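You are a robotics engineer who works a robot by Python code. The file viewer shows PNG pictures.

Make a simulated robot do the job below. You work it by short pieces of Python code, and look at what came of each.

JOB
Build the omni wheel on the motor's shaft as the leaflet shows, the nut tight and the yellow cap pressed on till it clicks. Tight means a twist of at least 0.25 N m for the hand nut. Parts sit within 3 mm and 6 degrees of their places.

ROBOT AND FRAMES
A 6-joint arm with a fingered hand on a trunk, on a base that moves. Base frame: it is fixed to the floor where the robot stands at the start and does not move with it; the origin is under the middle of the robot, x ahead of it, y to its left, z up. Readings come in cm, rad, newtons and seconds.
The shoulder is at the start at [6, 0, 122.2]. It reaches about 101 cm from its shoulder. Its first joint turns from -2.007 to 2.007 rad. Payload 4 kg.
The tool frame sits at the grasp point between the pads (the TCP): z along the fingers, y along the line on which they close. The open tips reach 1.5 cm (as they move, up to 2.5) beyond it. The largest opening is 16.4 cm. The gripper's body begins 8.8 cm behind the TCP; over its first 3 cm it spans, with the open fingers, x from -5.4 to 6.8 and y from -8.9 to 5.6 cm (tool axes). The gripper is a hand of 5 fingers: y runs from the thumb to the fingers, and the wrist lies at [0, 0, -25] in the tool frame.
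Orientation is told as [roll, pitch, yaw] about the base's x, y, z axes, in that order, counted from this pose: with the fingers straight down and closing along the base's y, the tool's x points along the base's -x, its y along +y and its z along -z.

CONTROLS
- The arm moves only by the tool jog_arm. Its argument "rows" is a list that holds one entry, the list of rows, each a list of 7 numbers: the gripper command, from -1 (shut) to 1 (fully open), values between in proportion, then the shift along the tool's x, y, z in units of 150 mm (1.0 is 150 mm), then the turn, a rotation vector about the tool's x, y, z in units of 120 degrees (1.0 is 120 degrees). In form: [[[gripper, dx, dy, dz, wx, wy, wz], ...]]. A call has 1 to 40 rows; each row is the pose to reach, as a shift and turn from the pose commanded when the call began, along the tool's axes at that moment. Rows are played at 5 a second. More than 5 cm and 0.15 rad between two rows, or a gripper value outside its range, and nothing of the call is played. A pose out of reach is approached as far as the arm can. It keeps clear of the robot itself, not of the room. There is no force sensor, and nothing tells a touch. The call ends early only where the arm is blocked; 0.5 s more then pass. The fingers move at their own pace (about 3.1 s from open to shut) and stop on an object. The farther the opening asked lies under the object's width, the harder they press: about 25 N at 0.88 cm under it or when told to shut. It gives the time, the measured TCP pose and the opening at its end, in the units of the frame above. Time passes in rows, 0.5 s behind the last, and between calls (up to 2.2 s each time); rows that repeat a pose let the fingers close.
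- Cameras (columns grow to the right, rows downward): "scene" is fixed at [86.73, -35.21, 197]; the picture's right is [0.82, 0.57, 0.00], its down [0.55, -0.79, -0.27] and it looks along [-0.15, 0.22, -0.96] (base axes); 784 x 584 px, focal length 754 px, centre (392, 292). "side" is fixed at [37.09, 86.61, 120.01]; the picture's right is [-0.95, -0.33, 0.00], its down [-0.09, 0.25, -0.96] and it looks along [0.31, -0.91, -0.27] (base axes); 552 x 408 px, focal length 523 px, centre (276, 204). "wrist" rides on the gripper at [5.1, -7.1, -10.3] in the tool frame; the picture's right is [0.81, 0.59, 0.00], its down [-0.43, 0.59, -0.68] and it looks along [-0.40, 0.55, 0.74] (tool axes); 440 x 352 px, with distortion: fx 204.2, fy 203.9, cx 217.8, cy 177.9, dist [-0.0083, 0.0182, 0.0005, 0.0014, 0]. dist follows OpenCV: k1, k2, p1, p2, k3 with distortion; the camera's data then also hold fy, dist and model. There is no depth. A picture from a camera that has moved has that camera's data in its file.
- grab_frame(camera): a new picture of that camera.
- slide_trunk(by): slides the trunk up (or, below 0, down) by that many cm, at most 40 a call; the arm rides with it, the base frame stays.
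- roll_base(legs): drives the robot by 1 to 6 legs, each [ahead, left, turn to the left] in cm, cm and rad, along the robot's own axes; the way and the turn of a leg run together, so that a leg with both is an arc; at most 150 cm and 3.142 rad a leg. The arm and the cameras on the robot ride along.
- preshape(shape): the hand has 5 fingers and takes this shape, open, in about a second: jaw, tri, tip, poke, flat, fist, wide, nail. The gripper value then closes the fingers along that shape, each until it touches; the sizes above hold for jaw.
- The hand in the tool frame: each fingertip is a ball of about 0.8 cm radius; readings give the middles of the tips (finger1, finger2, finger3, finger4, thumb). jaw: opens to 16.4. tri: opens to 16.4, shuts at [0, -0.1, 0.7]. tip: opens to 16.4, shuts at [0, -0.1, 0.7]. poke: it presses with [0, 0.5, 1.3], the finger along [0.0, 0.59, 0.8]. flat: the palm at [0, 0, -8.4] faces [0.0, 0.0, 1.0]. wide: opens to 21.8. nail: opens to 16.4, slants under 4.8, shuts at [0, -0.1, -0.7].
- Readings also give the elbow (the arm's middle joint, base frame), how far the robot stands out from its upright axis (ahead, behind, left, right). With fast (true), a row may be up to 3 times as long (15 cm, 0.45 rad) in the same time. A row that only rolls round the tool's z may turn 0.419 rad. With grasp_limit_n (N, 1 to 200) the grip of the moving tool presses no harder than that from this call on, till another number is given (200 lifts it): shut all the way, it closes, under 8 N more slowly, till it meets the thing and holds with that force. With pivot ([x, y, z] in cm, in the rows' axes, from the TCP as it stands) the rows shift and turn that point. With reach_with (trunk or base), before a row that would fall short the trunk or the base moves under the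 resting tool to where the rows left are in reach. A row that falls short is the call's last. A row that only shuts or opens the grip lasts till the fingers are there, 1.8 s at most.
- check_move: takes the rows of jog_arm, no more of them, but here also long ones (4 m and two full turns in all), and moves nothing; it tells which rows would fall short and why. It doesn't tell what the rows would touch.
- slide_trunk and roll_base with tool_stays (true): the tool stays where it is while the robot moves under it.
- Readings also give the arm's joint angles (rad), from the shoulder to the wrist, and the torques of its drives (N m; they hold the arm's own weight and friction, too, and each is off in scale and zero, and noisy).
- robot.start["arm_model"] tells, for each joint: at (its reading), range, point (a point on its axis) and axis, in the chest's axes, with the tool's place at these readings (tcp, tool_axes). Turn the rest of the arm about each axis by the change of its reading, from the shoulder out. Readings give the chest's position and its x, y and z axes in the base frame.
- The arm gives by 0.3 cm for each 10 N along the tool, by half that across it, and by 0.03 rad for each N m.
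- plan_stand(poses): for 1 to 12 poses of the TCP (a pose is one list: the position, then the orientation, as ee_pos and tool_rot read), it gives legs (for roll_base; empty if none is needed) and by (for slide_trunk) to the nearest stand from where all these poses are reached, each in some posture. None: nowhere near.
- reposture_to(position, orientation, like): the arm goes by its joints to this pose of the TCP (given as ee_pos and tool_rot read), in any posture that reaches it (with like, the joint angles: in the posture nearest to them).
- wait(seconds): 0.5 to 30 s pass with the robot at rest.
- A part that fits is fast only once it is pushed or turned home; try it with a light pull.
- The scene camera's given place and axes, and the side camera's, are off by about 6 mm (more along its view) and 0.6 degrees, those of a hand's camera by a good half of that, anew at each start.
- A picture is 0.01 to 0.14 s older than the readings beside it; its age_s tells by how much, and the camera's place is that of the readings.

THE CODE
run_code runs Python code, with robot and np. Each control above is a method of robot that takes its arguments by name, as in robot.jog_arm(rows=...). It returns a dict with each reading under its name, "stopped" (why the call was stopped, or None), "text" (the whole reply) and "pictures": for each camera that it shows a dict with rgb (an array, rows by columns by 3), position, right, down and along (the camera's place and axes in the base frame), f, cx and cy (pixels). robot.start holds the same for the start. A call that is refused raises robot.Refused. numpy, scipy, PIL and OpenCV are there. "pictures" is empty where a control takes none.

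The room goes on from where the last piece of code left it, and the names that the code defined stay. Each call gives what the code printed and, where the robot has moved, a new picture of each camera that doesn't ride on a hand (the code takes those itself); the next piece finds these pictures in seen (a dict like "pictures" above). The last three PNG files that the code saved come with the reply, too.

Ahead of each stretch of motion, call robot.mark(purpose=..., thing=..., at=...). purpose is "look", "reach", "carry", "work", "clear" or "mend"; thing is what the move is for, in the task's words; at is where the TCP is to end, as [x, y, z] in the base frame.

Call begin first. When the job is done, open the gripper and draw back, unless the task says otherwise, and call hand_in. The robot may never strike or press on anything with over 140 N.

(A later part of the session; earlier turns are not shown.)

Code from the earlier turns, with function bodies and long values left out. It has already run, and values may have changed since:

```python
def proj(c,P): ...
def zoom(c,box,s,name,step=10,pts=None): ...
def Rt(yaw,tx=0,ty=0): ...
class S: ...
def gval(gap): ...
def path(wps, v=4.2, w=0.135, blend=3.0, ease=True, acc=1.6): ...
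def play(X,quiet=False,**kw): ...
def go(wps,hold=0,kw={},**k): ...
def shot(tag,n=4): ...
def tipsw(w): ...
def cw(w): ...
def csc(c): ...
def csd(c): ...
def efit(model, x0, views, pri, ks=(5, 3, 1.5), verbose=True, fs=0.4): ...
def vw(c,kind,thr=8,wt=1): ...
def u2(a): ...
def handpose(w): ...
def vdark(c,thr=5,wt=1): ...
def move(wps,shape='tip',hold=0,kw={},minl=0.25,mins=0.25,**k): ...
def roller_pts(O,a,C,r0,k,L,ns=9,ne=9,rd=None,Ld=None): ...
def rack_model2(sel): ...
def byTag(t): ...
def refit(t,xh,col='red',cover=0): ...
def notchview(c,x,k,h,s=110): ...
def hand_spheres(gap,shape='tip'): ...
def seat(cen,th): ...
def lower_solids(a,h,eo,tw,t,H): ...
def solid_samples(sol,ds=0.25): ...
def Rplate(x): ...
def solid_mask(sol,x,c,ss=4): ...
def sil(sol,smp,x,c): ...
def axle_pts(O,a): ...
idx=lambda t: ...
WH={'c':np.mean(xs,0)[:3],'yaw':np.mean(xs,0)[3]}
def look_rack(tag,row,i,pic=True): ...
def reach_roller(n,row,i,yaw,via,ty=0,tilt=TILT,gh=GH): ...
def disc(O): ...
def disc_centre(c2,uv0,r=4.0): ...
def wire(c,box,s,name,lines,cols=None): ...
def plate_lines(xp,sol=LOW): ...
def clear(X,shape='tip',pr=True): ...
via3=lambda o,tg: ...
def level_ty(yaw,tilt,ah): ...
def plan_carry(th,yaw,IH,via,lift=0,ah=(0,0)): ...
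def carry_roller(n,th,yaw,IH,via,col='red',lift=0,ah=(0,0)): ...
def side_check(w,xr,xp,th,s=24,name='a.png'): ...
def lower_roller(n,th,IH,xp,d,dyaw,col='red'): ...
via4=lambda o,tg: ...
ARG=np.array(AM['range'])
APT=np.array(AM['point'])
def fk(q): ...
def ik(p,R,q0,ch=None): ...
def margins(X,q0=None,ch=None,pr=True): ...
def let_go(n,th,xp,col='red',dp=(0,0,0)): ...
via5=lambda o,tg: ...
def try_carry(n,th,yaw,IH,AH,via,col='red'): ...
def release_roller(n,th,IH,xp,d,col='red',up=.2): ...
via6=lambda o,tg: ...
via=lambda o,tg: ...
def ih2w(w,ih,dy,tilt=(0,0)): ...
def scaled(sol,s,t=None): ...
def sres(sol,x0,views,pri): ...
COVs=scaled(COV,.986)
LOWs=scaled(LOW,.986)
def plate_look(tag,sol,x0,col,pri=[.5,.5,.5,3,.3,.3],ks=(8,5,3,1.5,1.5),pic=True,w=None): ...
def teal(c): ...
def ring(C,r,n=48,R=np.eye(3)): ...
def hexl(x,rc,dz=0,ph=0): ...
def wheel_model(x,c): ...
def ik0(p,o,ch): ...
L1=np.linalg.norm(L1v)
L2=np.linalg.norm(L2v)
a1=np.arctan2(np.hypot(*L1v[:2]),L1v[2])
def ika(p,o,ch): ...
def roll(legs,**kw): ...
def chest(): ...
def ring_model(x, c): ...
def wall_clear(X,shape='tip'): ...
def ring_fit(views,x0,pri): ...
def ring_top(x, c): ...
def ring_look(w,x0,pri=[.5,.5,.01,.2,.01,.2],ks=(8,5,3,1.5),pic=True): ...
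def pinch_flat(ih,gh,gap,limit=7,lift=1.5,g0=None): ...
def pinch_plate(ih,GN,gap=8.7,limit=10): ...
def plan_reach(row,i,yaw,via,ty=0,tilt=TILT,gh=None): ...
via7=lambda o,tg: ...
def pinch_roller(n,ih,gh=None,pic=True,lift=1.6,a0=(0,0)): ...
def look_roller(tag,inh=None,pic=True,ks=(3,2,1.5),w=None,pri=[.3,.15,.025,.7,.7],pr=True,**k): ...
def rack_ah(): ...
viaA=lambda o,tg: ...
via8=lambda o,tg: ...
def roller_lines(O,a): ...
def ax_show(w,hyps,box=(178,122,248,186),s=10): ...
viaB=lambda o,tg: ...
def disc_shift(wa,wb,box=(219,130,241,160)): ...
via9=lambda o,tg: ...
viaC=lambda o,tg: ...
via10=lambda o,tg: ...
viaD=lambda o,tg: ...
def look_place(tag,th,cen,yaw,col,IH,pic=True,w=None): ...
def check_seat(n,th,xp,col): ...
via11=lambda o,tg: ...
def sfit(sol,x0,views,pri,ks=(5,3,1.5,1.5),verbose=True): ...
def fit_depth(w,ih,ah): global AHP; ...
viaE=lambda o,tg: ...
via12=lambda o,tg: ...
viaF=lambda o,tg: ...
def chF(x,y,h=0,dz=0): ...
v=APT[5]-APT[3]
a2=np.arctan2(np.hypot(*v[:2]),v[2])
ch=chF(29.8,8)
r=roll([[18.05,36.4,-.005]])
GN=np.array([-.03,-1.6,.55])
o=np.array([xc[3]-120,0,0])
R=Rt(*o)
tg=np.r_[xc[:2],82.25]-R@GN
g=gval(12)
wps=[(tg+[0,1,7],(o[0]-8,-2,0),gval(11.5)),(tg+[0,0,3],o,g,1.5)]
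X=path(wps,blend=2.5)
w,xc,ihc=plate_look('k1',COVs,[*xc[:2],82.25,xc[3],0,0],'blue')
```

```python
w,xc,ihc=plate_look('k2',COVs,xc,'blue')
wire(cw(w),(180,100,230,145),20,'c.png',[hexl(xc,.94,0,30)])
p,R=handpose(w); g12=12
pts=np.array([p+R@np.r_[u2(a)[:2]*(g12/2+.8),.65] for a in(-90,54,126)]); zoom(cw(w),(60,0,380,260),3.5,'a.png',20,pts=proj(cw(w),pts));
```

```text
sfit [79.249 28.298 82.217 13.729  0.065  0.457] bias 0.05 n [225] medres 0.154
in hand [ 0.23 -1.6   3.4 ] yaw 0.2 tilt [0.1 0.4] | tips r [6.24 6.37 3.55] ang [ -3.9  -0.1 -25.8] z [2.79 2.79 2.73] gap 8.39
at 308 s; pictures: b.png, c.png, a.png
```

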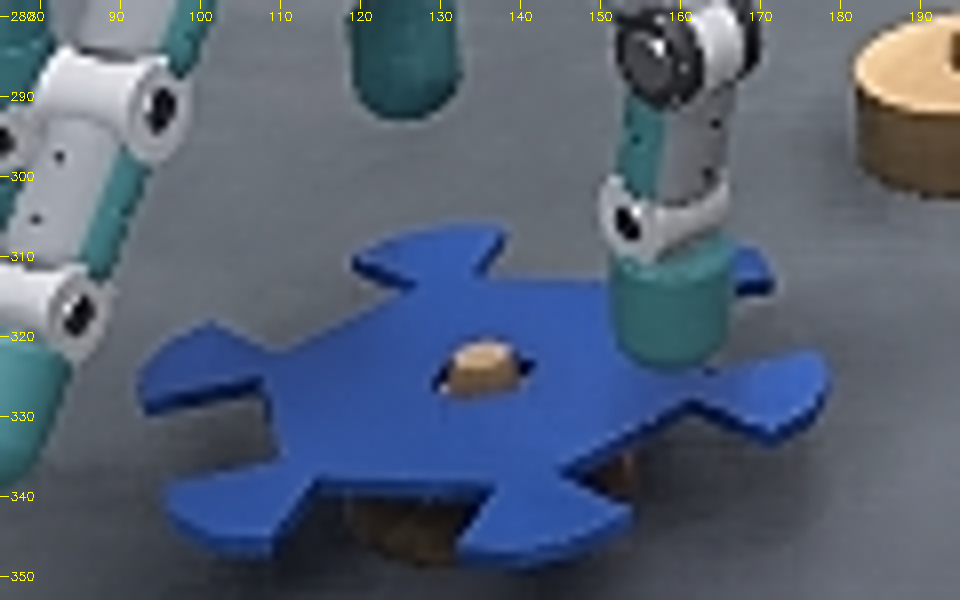

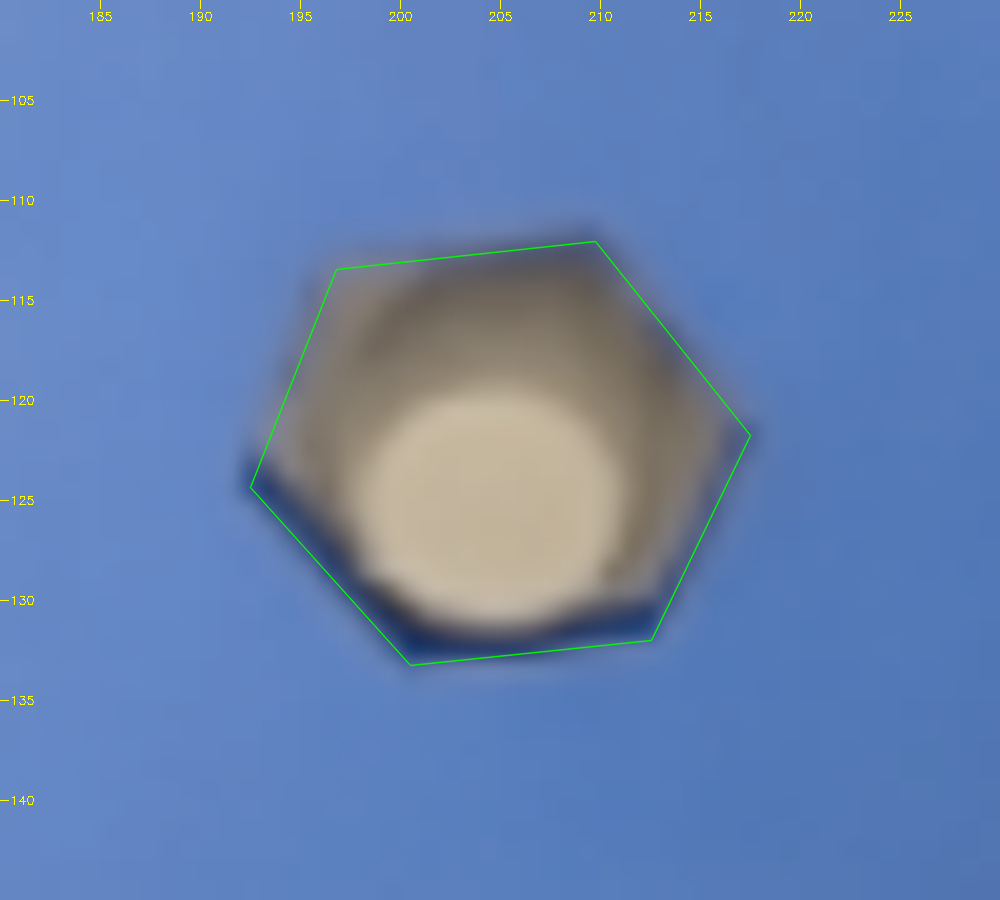

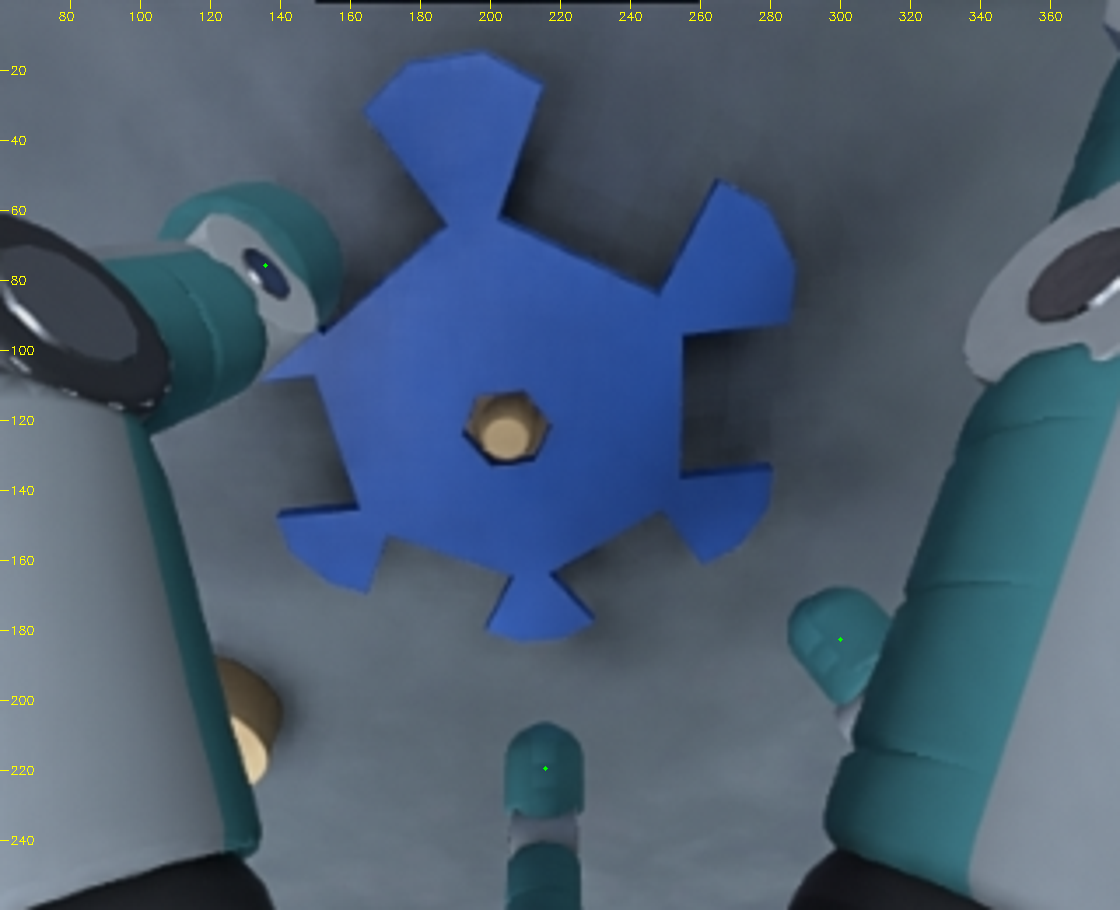

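```python
pinch_plate(ihc,GN)
w,xc,ihc=plate_look('k3',COVs,[*GN,ihc[1]*0+120],'blue',pic=False)
ok=9.3<S.r['finger_gap']<10.1 and np.abs(ihc[0]-GN).max()<.25
if ok:
    robot.mark(purpose='carry',thing='blue cover',at=[66.7,-9.75,91.7])
    play(np.array([np.r_[S.p+[0,0,z],S.o,S.g] for z in(.15,.5,1.1)]))
    w,xc,ihc=plate_look('k4',COVs,[*ihc[0],ihc[1]],'blue',pri=[.5,.5,.5,3,2,2]); print(S.r['fingertips'])
```

```text
t 310.7 pos [80.72 27.69 82.69] err [-0.173 -0.348 -0.259] roterr(deg) [-0.126 -0.023  0.07 ] gap 9.69 stopped None
[[9.88, -3.12, 0.08], [3.4, 4.68, 0.74], [-3.29, 4.55, 0.7], [-9.88, -3.2, -0.02], [-0.04, -5.64, 0.71]] [-0.76, -21.04, 1.7, -5.05, 0.02, -0.11, -0.01]
sfit [79.459 28.125 82.248 13.708 -0.117  0.252] bias -0.00 n [211] medres 0.182
in hand [ 0.1  -1.36  0.5 ] yaw -0.2 tilt [0.  0.2] | tips r [6.88 6.81 4.28] ang [ -1.2   0.3 -27.9] z [-0.22 -0.18 -0.23] gap 9.69
t 311.7 pos [80.74 27.73 83.91] err [-0.153 -0.308 -0.139] roterr(deg) [-0.126 -0.023  0.07 ] gap 9.69 stopped None
sfit [79.469 28.237 83.412 13.835 -0.159  0.179] bias 0.08 n [215] medres 0.156
in hand [ 0.1  -1.36  0.52] yaw -0.1 tilt [0.1 0.1] | tips r [6.83 6.82 4.25] ang [ -1.    0.2 -30. ] z [-0.19 -0.17 -0.15] gap 9.69
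[[8.91, -2.88, 0.48], [3.4, 4.62, 0.73], [-3.29, 4.55, 0.7], [-9.45, -2.94, 0.39], [0.11, -5.61, 0.66]]
at 312 s; pictures: scene, side, a.png, b.png
```

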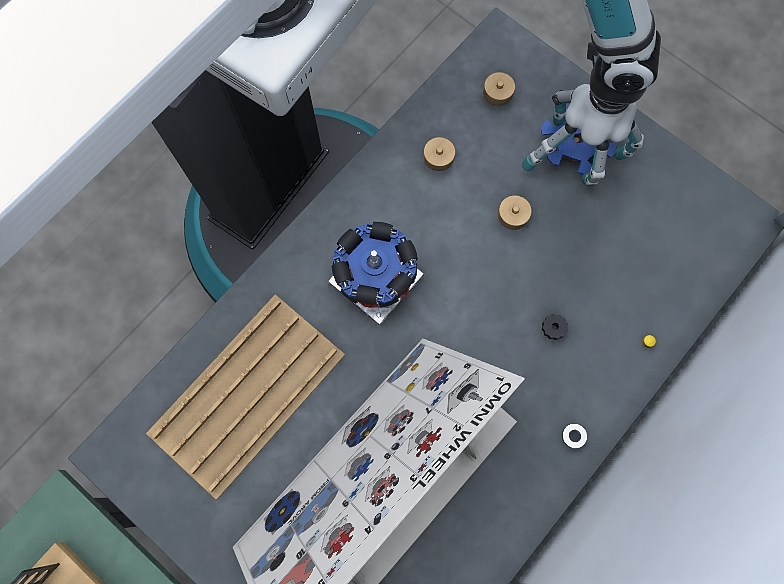

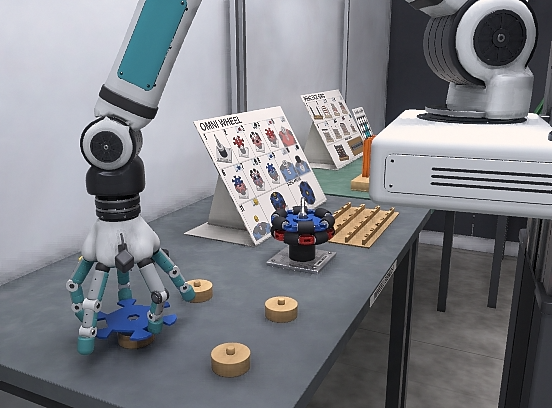

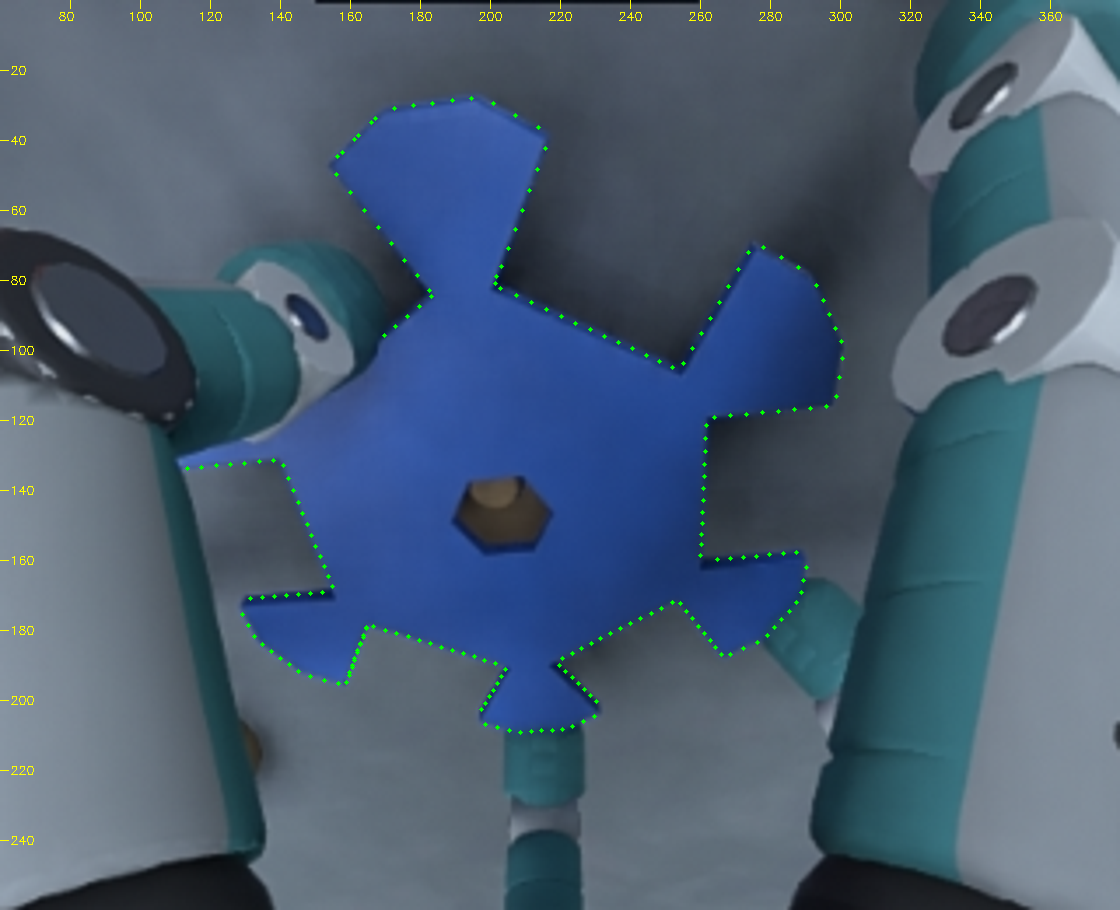

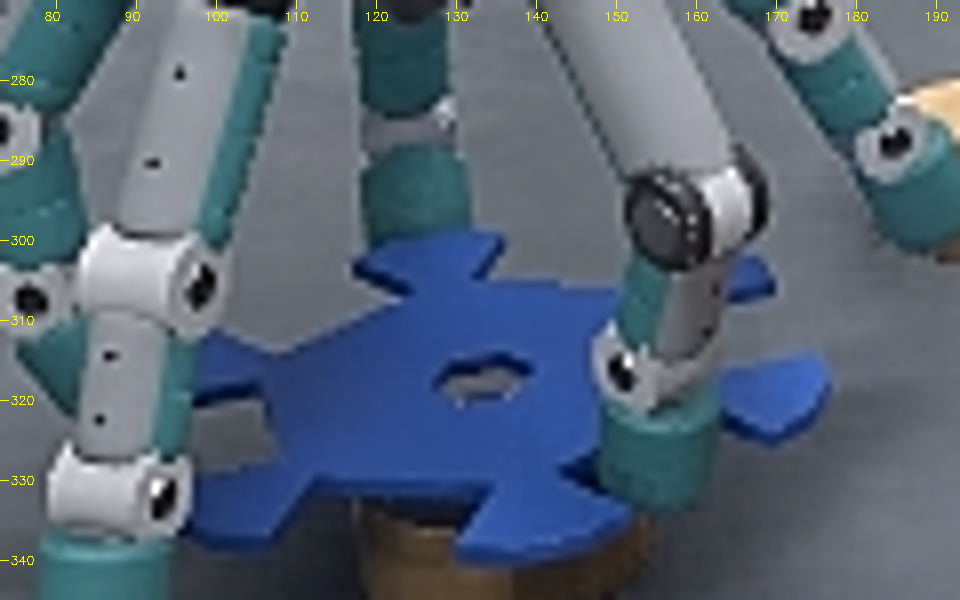

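```python
IHC=ihc[0].copy(); DYC=((ihc[1]+30)%60-30)
o=np.array([22.85-120-DYC,0,0]); R=Rt(*o); tg=np.array([65.11,-9.55,94.3])-R@IHC+[0.05,.2,.12]; print(tg,o)
wps=[(S.p+[-.5,-1,6],S.o,S.g),(np.array([70,0.,96.8]),(o[0]-2,0,0),S.g),(tg+[0,0,1.7],o,S.g),(tg,o,S.g,1.0)]
X=path(wps,v=3.5,acc=1.0,blend=2.0); print(X[:,:4].round(1)); clear(X,'hold'); Q,m,e=margins(X)
```

```text
[66.496 -9.621 94.941] [-97.056   0.      0.   ]
[[  80.8   27.9   85.  -106.2]
 [  80.7   27.6   86.9 -106.2]
 [  80.3   26.8   89.6 -106.1]
 [  79.2   23.9   90.8 -105.4]
 [  78.    20.8   91.6 -104.5]
 [  76.8   17.7   92.4 -103.7]
 [  75.6   14.6   93.1 -102.9]
 [  74.4   11.6   93.9 -102.1]
 [  73.3    8.5   94.7 -101.3]
 [  72.1    5.4   95.5 -100.5]
 [  70.9    2.3   96.2  -99.7]
 [  69.7   -0.8   96.7  -98.9]
 [  68.5   -4.    96.7  -98.2]
 [  67.5   -6.9   96.7  -97.6]
 [  66.7   -8.9   96.5  -97.2]
 [  66.5   -9.6   95.7  -97.1]
 [  66.5   -9.6   94.9  -97.1]]
rows 17 clear: leaflet 11.5 shaft 1.8 table 3.2 wheel 3.1 (row 16; inner rows 3.7)
joint margins [1.45 0.55 9.   0.15 2.86 0.89 2.29] max step [0.1  0.07 0.   0.08 0.   0.03 0.11] ik err 0.00 end [ 0.5   0.3   0.    2.4   0.01  0.44 -0.39]
at 312 s; pictures: none, as the robot has not moved
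```

```python
move(wps,'hold',v=3.5,acc=1.0,blend=2.0)
w,xc,ihc=plate_look('k5',COVs,[*IHC,120+DYC],'blue',pri=[.3,.3,.3,2,1,1],ks=(3,2,1.5))
c=cw(w)
def wheel_lines(x,c): return proj(c,wheel_model(x,c)[0])
xw,E=efit(wheel_model,[65.11,-9.55,88.5,22.85],[vdark(c)],[.4,.4,.15,1.5],ks=(4,2,1.5))
zoom(c,(100,0,330,220),5,'a.png',20,pts=wheel_lines(xw,c));
```

```text
rows 17 clear: leaflet 11.5 shaft 1.8 table 3.2 wheel 3.1 (row 16; inner rows 3.7)
t 315.7 pos [ 66.31 -10.03  95.08] err [-0.186 -0.409  0.139] roterr(deg) [-0.284  0.036 -0.404] gap 9.68 stopped None
sfit [64.998 -9.72  94.637 22.338 -0.122  0.469] bias -0.13 n [192] medres 0.16
in hand [ 0.09 -1.36  0.48] yaw -0.3 tilt [-0.1  0.4] | tips r [6.84 6.98 4.24] ang [ -0.8   0.1 -30. ] z [-0.21 -0.17 -0.21] gap 9.68
fit [65.026 -9.508 88.767 22.494] n [55] medres 0.284
at 316 s; pictures: scene, side, b.png, a.png
```

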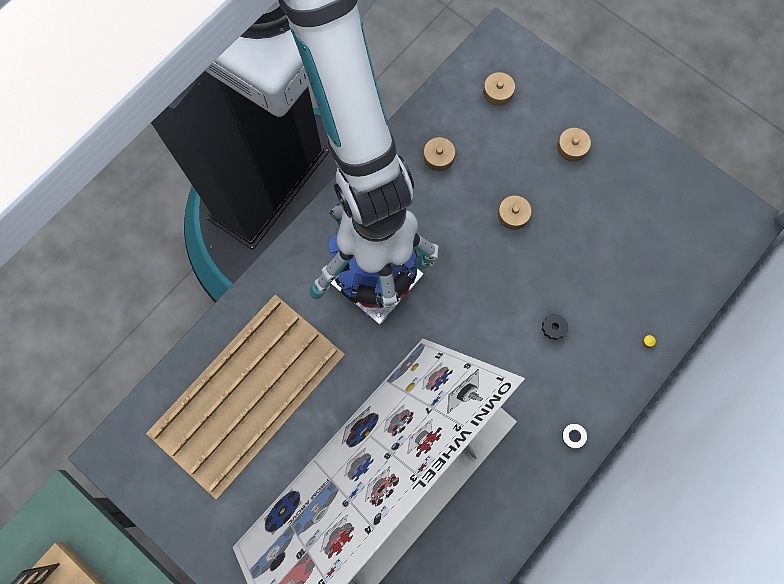

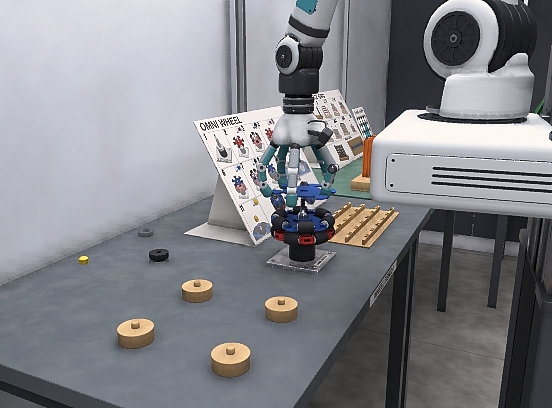

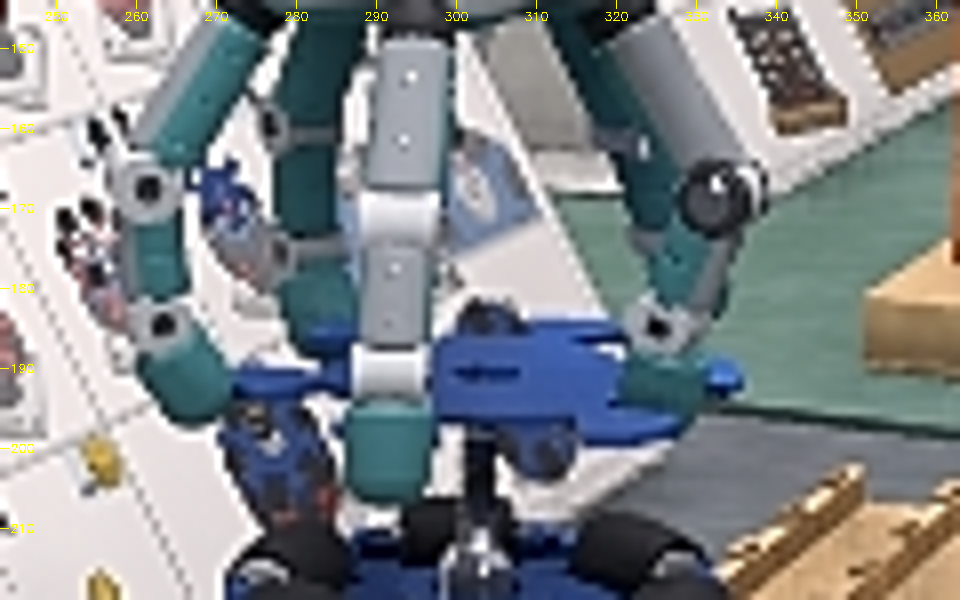

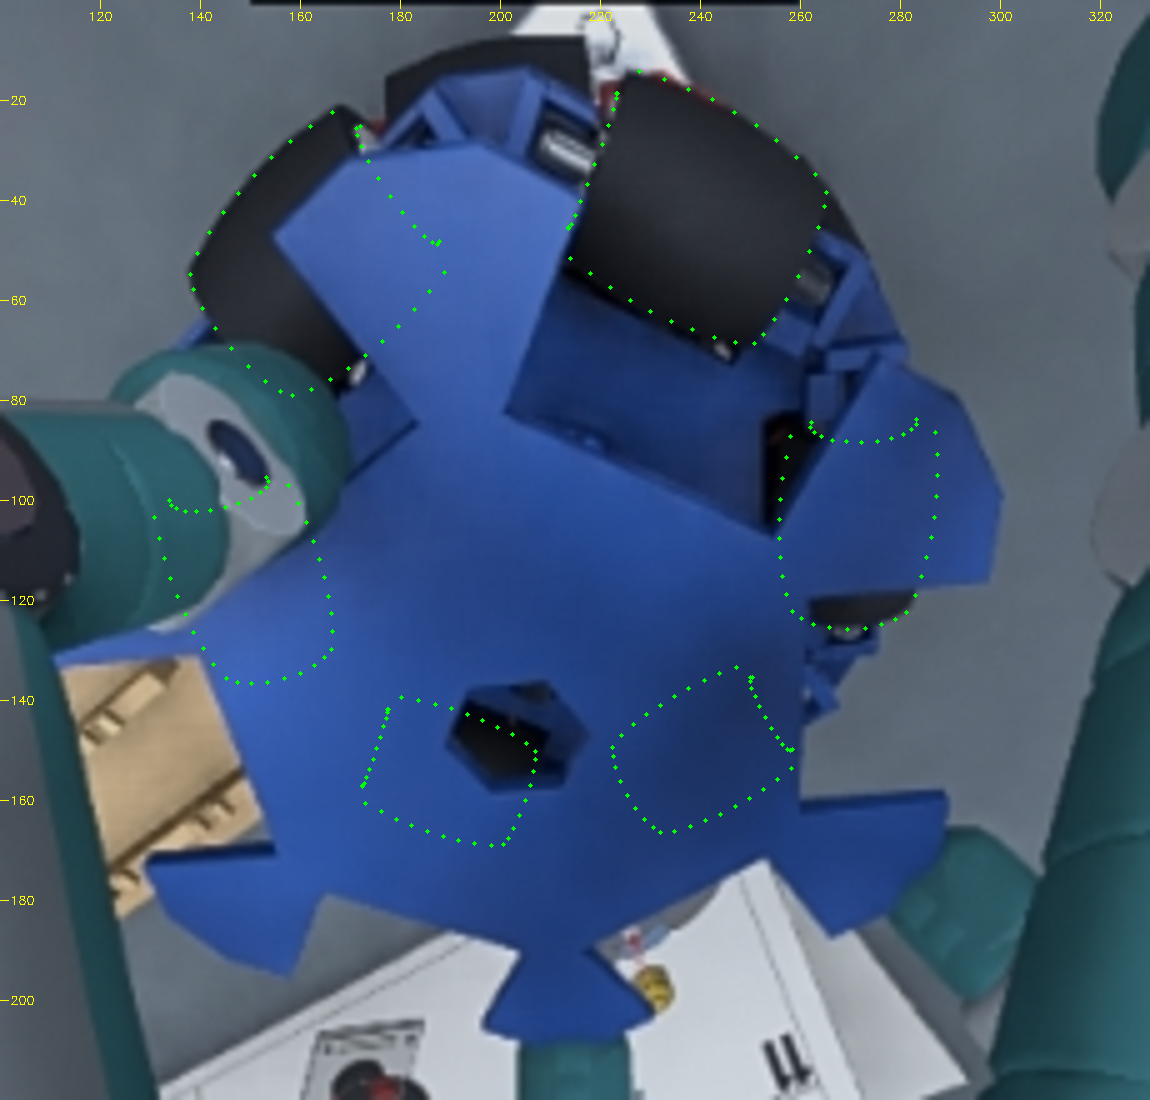

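```python
dd=np.array([65.08,-9.55,0])-np.r_[xc[:2],0]; o=S.o+[22.75-xc[3],0,0]; print(dd,o-S.o)
piv=S.p+Rt(*S.o)@IHC; p1=piv-Rt(*o)@IHC+dd*.9
go([(p1+[0,0,-.4],o,S.g,.8),(np.r_[p1[:2],92.5],o,S.g,.8)],blend=.3)
w,xc,ihc=plate_look('k6',COVs,[*IHC,120+DYC],'blue',pri=[.1,.1,.1,1,1,1],ks=(2,1.5)); c=cw(w)
xw,E=efit(wheel_model,[65.08,-9.55,88.6,22.75],[vdark(c)],[.4,.4,.15,1.5],ks=(3,2,1.5))
zoom(c,(100,0,330,220),5,'a.png',20,pts=wheel_lines(xw,c));
wire(c,(180,120,235,180),16,'c.png',[hexl(xc,.94,0,30),ring(np.r_[xc[:2],xc[2]],.5),ring(np.r_[xc[:2],93.2],.5)]);
```

```text
[0.082 0.17  0.   ] [0.412 0.    0.   ]
t 316.9 pos [66.4  -9.76 92.4 ] err [-0.172 -0.302 -0.1  ] roterr(deg) [-0.221  0.084 -0.186] gap 9.68 stopped None
sfit [65.103 -9.579 91.976 22.985 -0.067  0.484] bias -0.10 n [205] medres 0.173
in hand [ 0.1  -1.36  0.48] yaw -0.2 tilt [-0.2  0.4] | tips r [6.83 6.85 4.25] ang [ -0.9   0.3 -30. ] z [-0.22 -0.19 -0.21] gap 9.68
fit [65.005 -9.505 88.536 22.628] n [80] medres 0.369
at 317 s; pictures: scene, side, b.png, a.png, c.png
```

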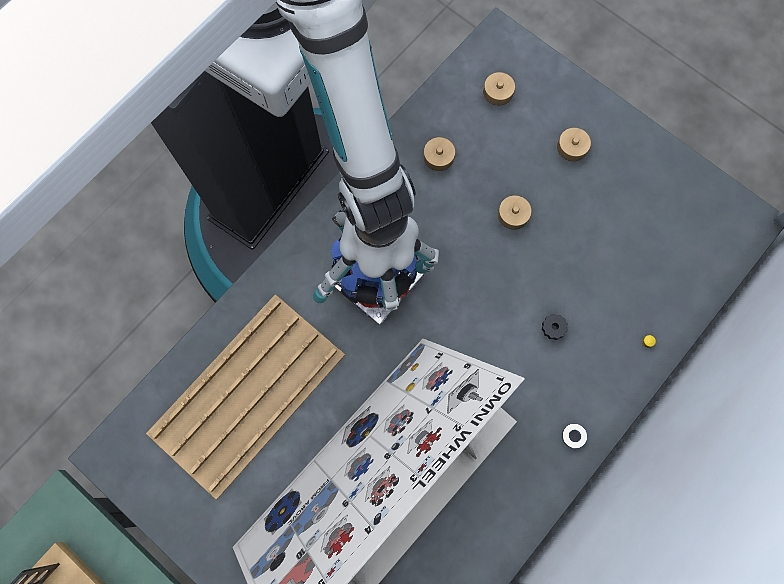

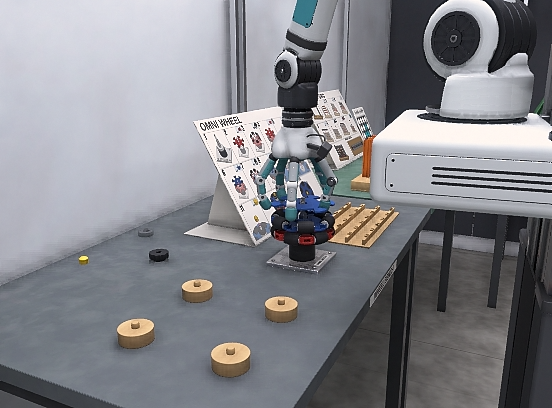

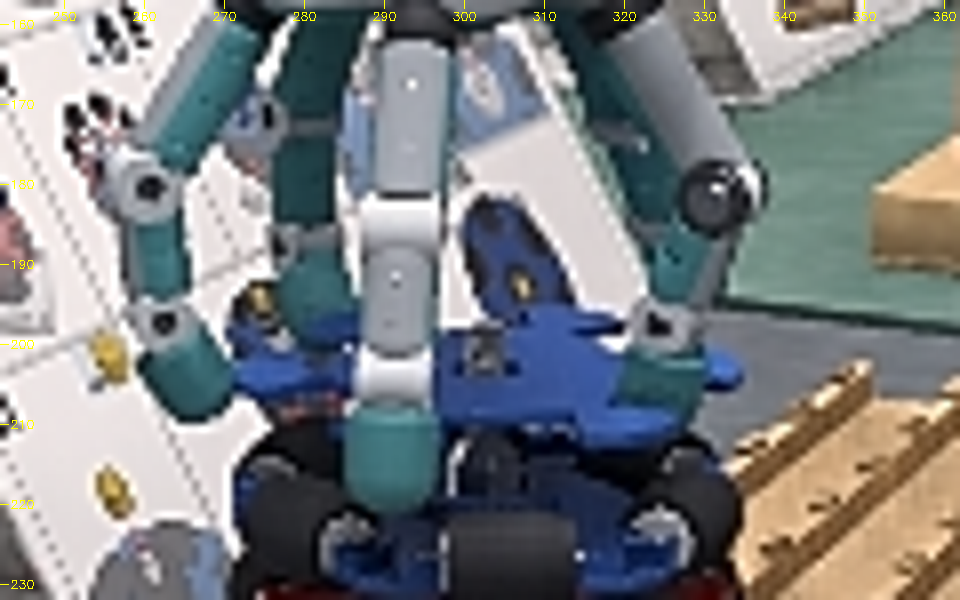

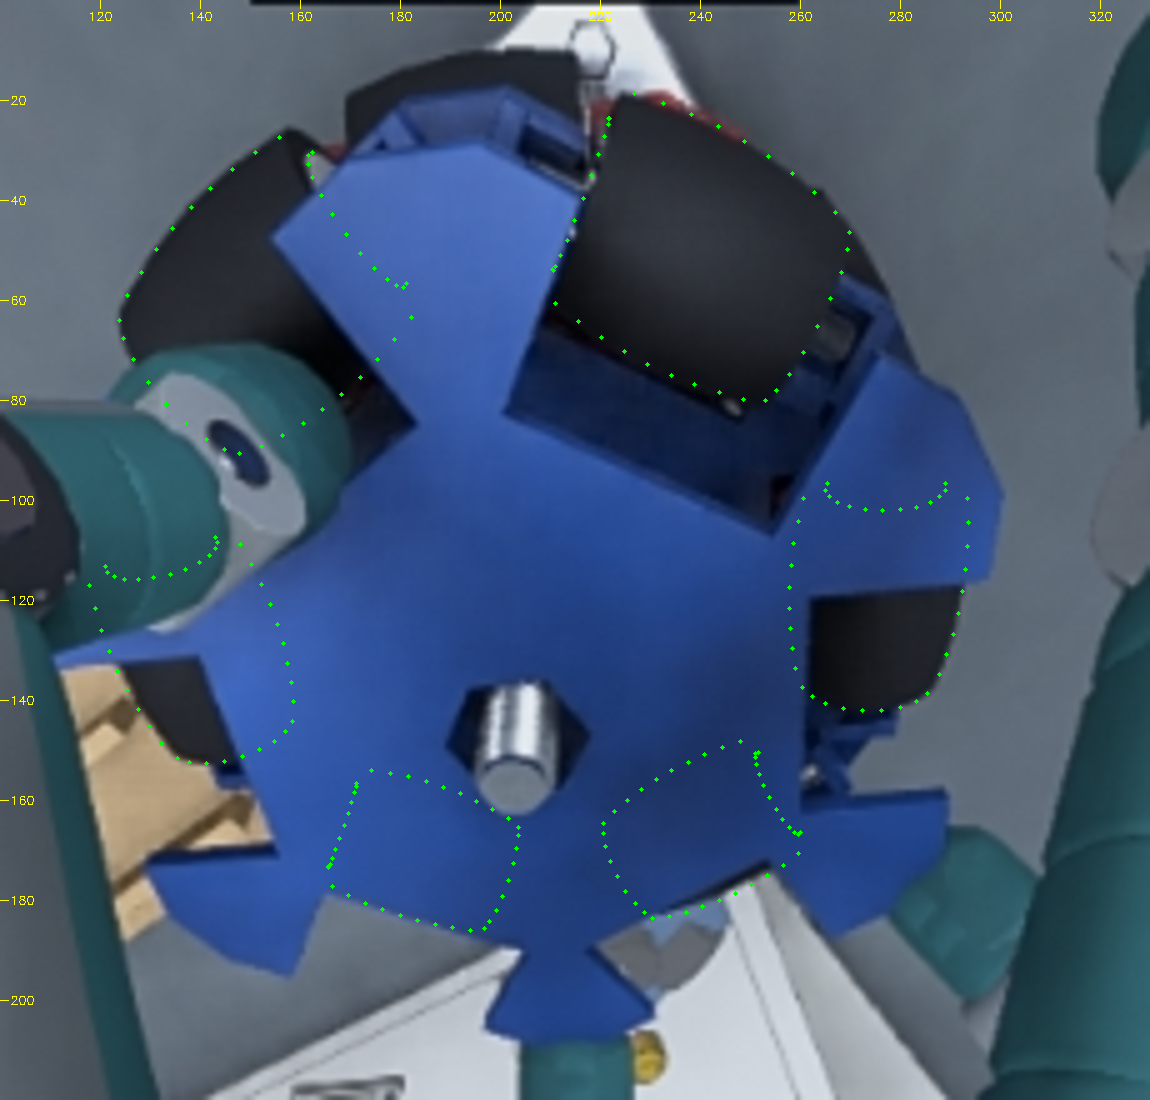

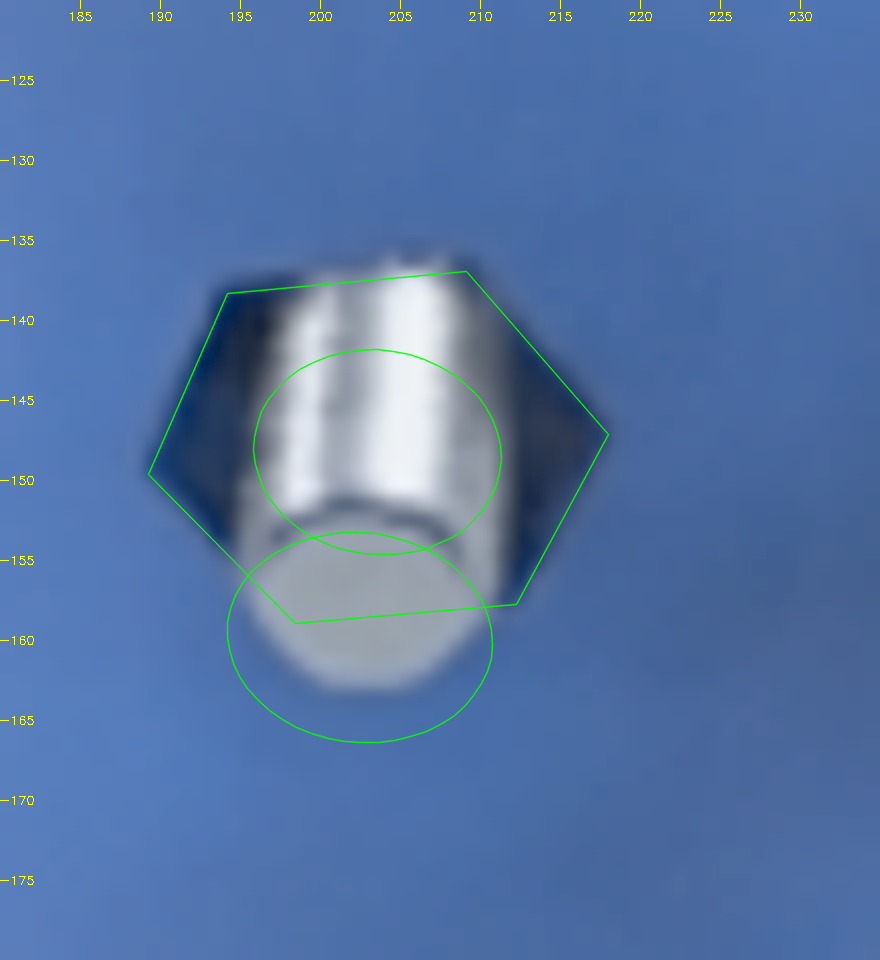

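```python
dd=np.array([-.1,.08,0]); o=S.o+[-.25,0,0]
piv=S.p+Rt(*S.o)@IHC; p1=piv-Rt(*o)@IHC+dd
go([(p1+[0,0,-.15],o,S.g,.5),(np.r_[p1[:2],91.72],o,S.g,.5)],blend=.2)
w,xc,ihc=plate_look('k7',COVs,[*IHC,120+DYC],'blue',pri=[.1,.1,.1,1,1,1],ks=(2,1.5)); c=cw(w)
xw,E=efit(wheel_model,[65.02,-9.52,88.55,22.75],[vdark(c)],[.4,.4,.15,1.5],ks=(3,2,1.5))
zoom(c,(100,0,330,220),5,'a.png',20,pts=wheel_lines(xw,c));
wire(c,(180,120,235,180),16,'c.png',[hexl(xc,.94,0,30),ring(np.r_[xc[:2],xc[2]],.5),ring(np.r_[xc[:2],93.15],.42)]); print(tipsw(w)[4])
```

```text
t 317.7 pos [66.3  -9.87 91.83] err [-0.17  -0.486  0.11 ] roterr(deg) [-0.221  0.084  0.064] gap 9.68 stopped None
sfit [65.065 -9.54  91.391 23.128 -0.069  0.252] bias -0.08 n [213] medres 0.19
in hand [ 0.1  -1.36  0.47] yaw -0.1 tilt [-0.2  0.2] | tips r [6.83 6.85 4.25] ang [-1.1  0.1 30. ] z [-0.24 -0.22 -0.21] gap 9.68
fit [65.091 -9.537 88.59  23.208] n [78] medres 0.245
[60.843 -9.029 91.201]
at 318 s; pictures: scene, side, b.png, a.png, c.png
```

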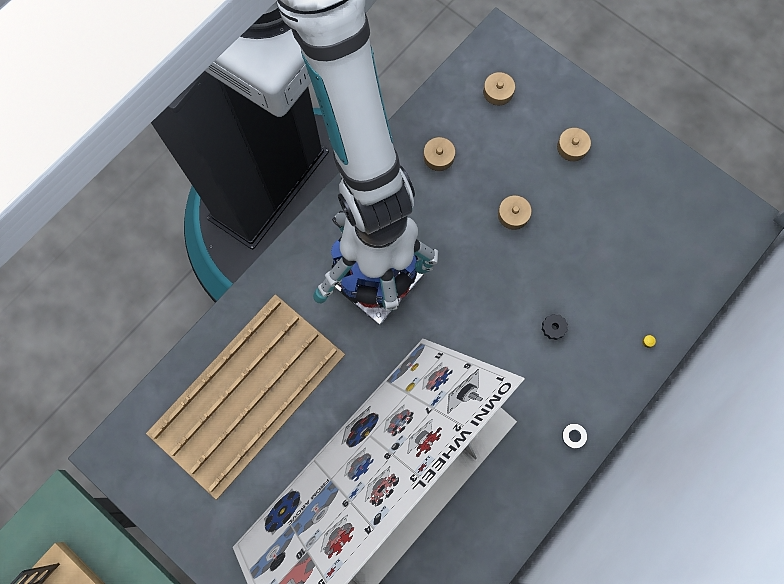

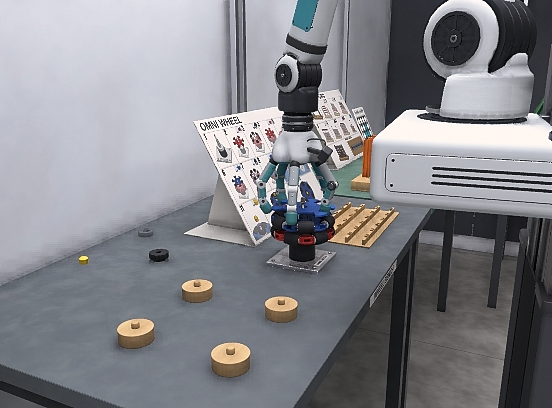

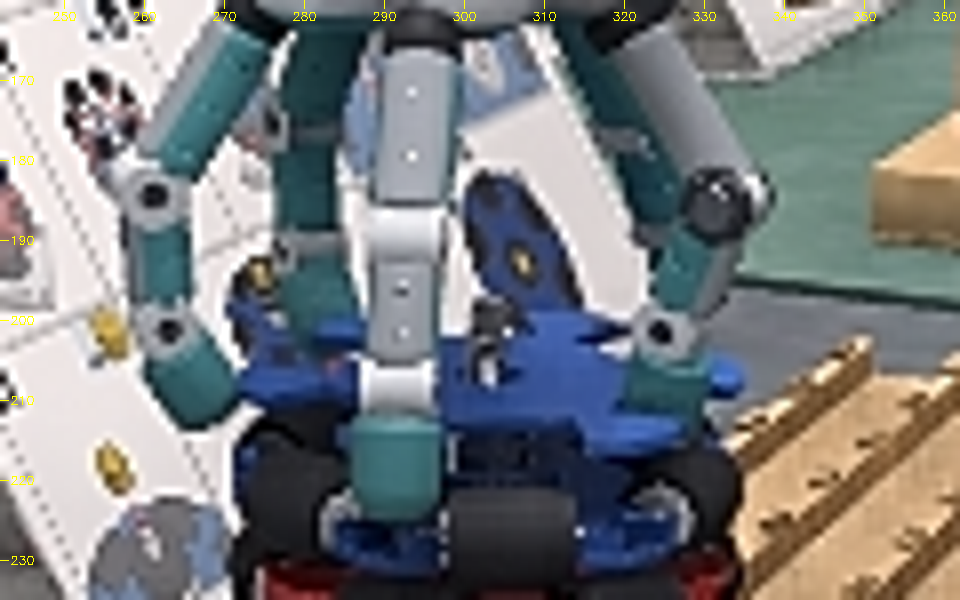

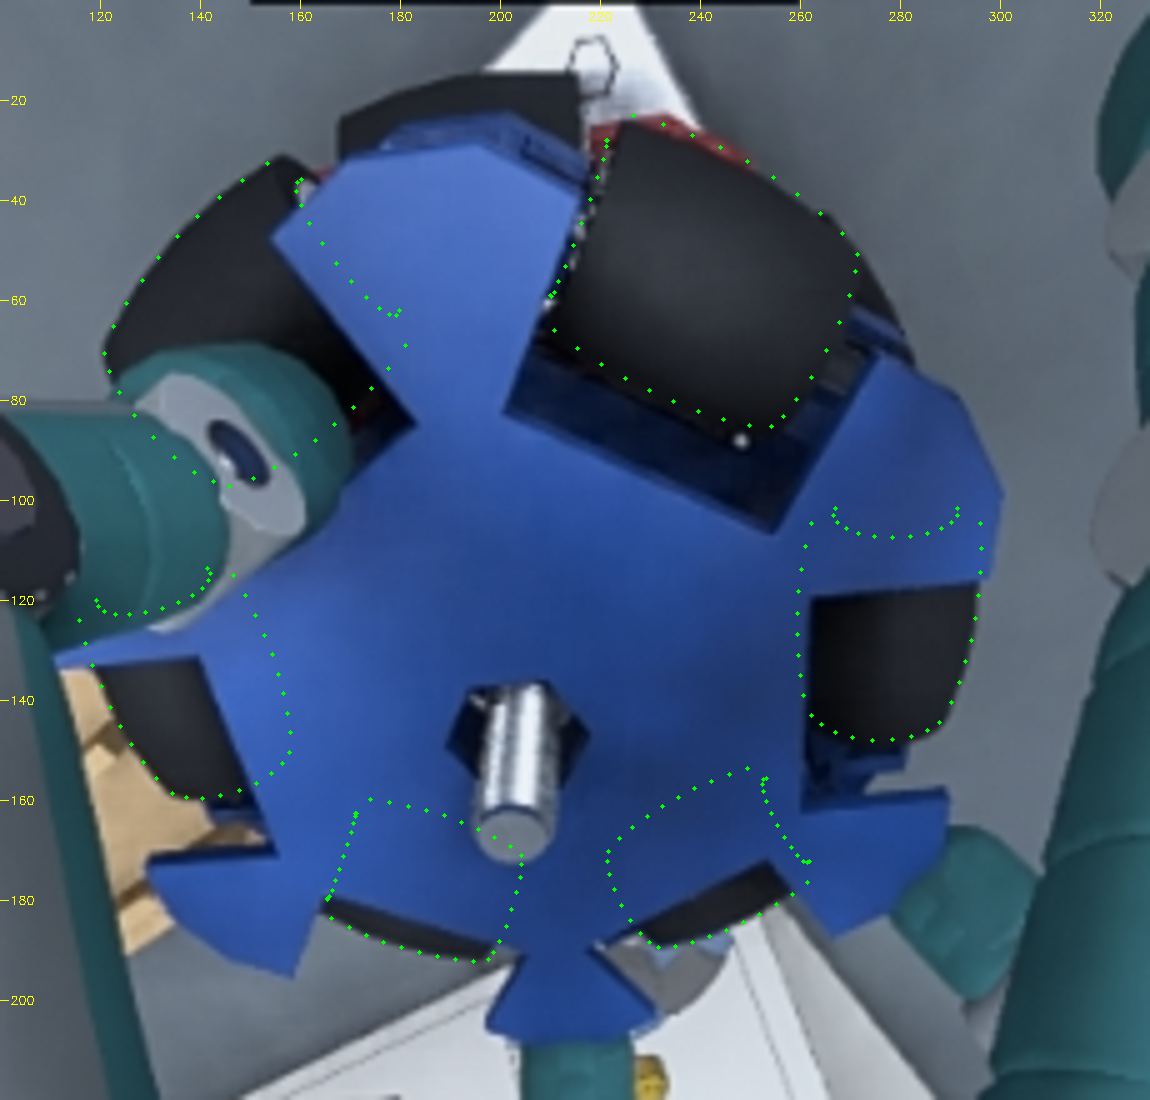

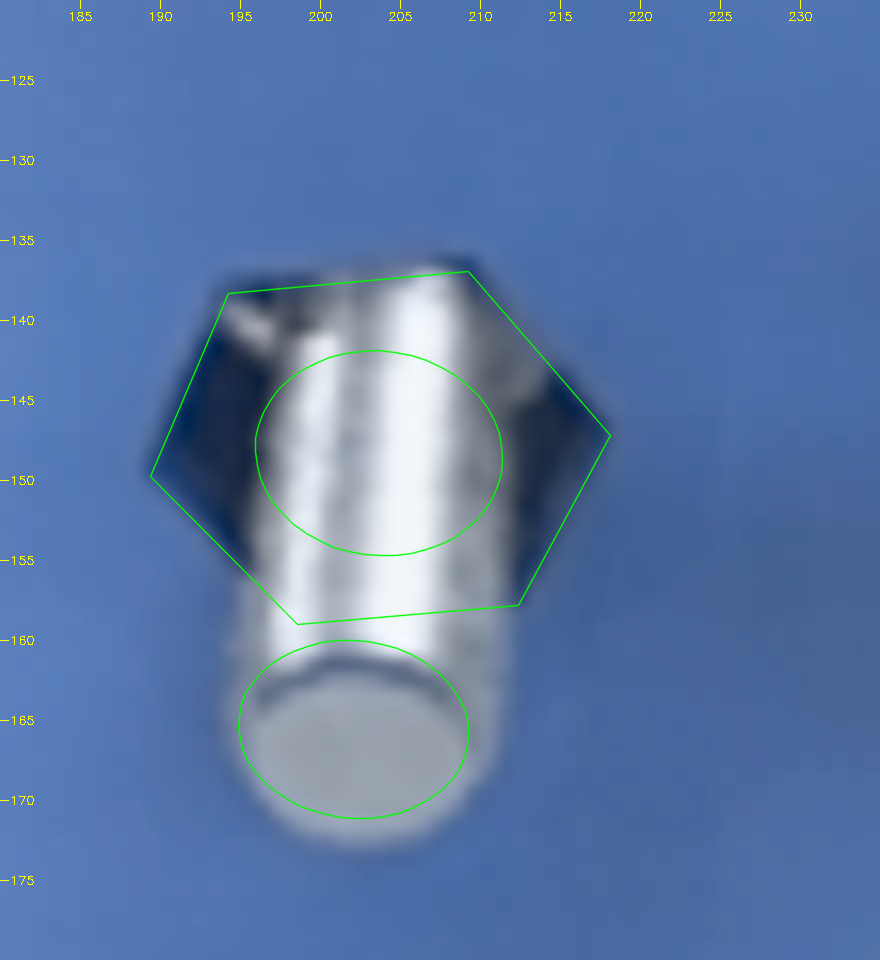

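```python
robot.mark(purpose='clear',thing='blue cover',at=list(map(float,S.p+[0,0,2])))
g=gval(11.0); play(np.array([np.r_[S.p,S.o,g]]+[np.r_[S.p+[0,0,z],S.o,g] for z in(.3,1.0,2.0)]))
w,xc,ihc=plate_look('k8',COVs,[65.08,-9.55,89.4,23,0,0],'blue',pri=[.5,.5,.5,3,4,4],ks=(5,3,2,1.5))
zoom(csd(w['side']),(260,190,350,255),10,'b.png');
```

```text
t 319.8 pos [66.3  -9.74 93.77] err [-0.17  -0.356  0.05 ] roterr(deg) [-0.234 -0.03   0.065] gap 11.21 stopped None
sfit [65.063 -9.465 89.597 22.301  0.298  1.05 ] bias -0.12 n [209] medres 0.203
in hand [ 0.11 -1.32  4.2 ] yaw -0.9 tilt [-0.5  1.1] | tips r [7.34 7.37 5.03] ang [  0.6  -0.1 -27.8] z [3.57 3.63 3.46] gap 11.21
at 320 s; pictures: scene, side, a.png, b.png
```

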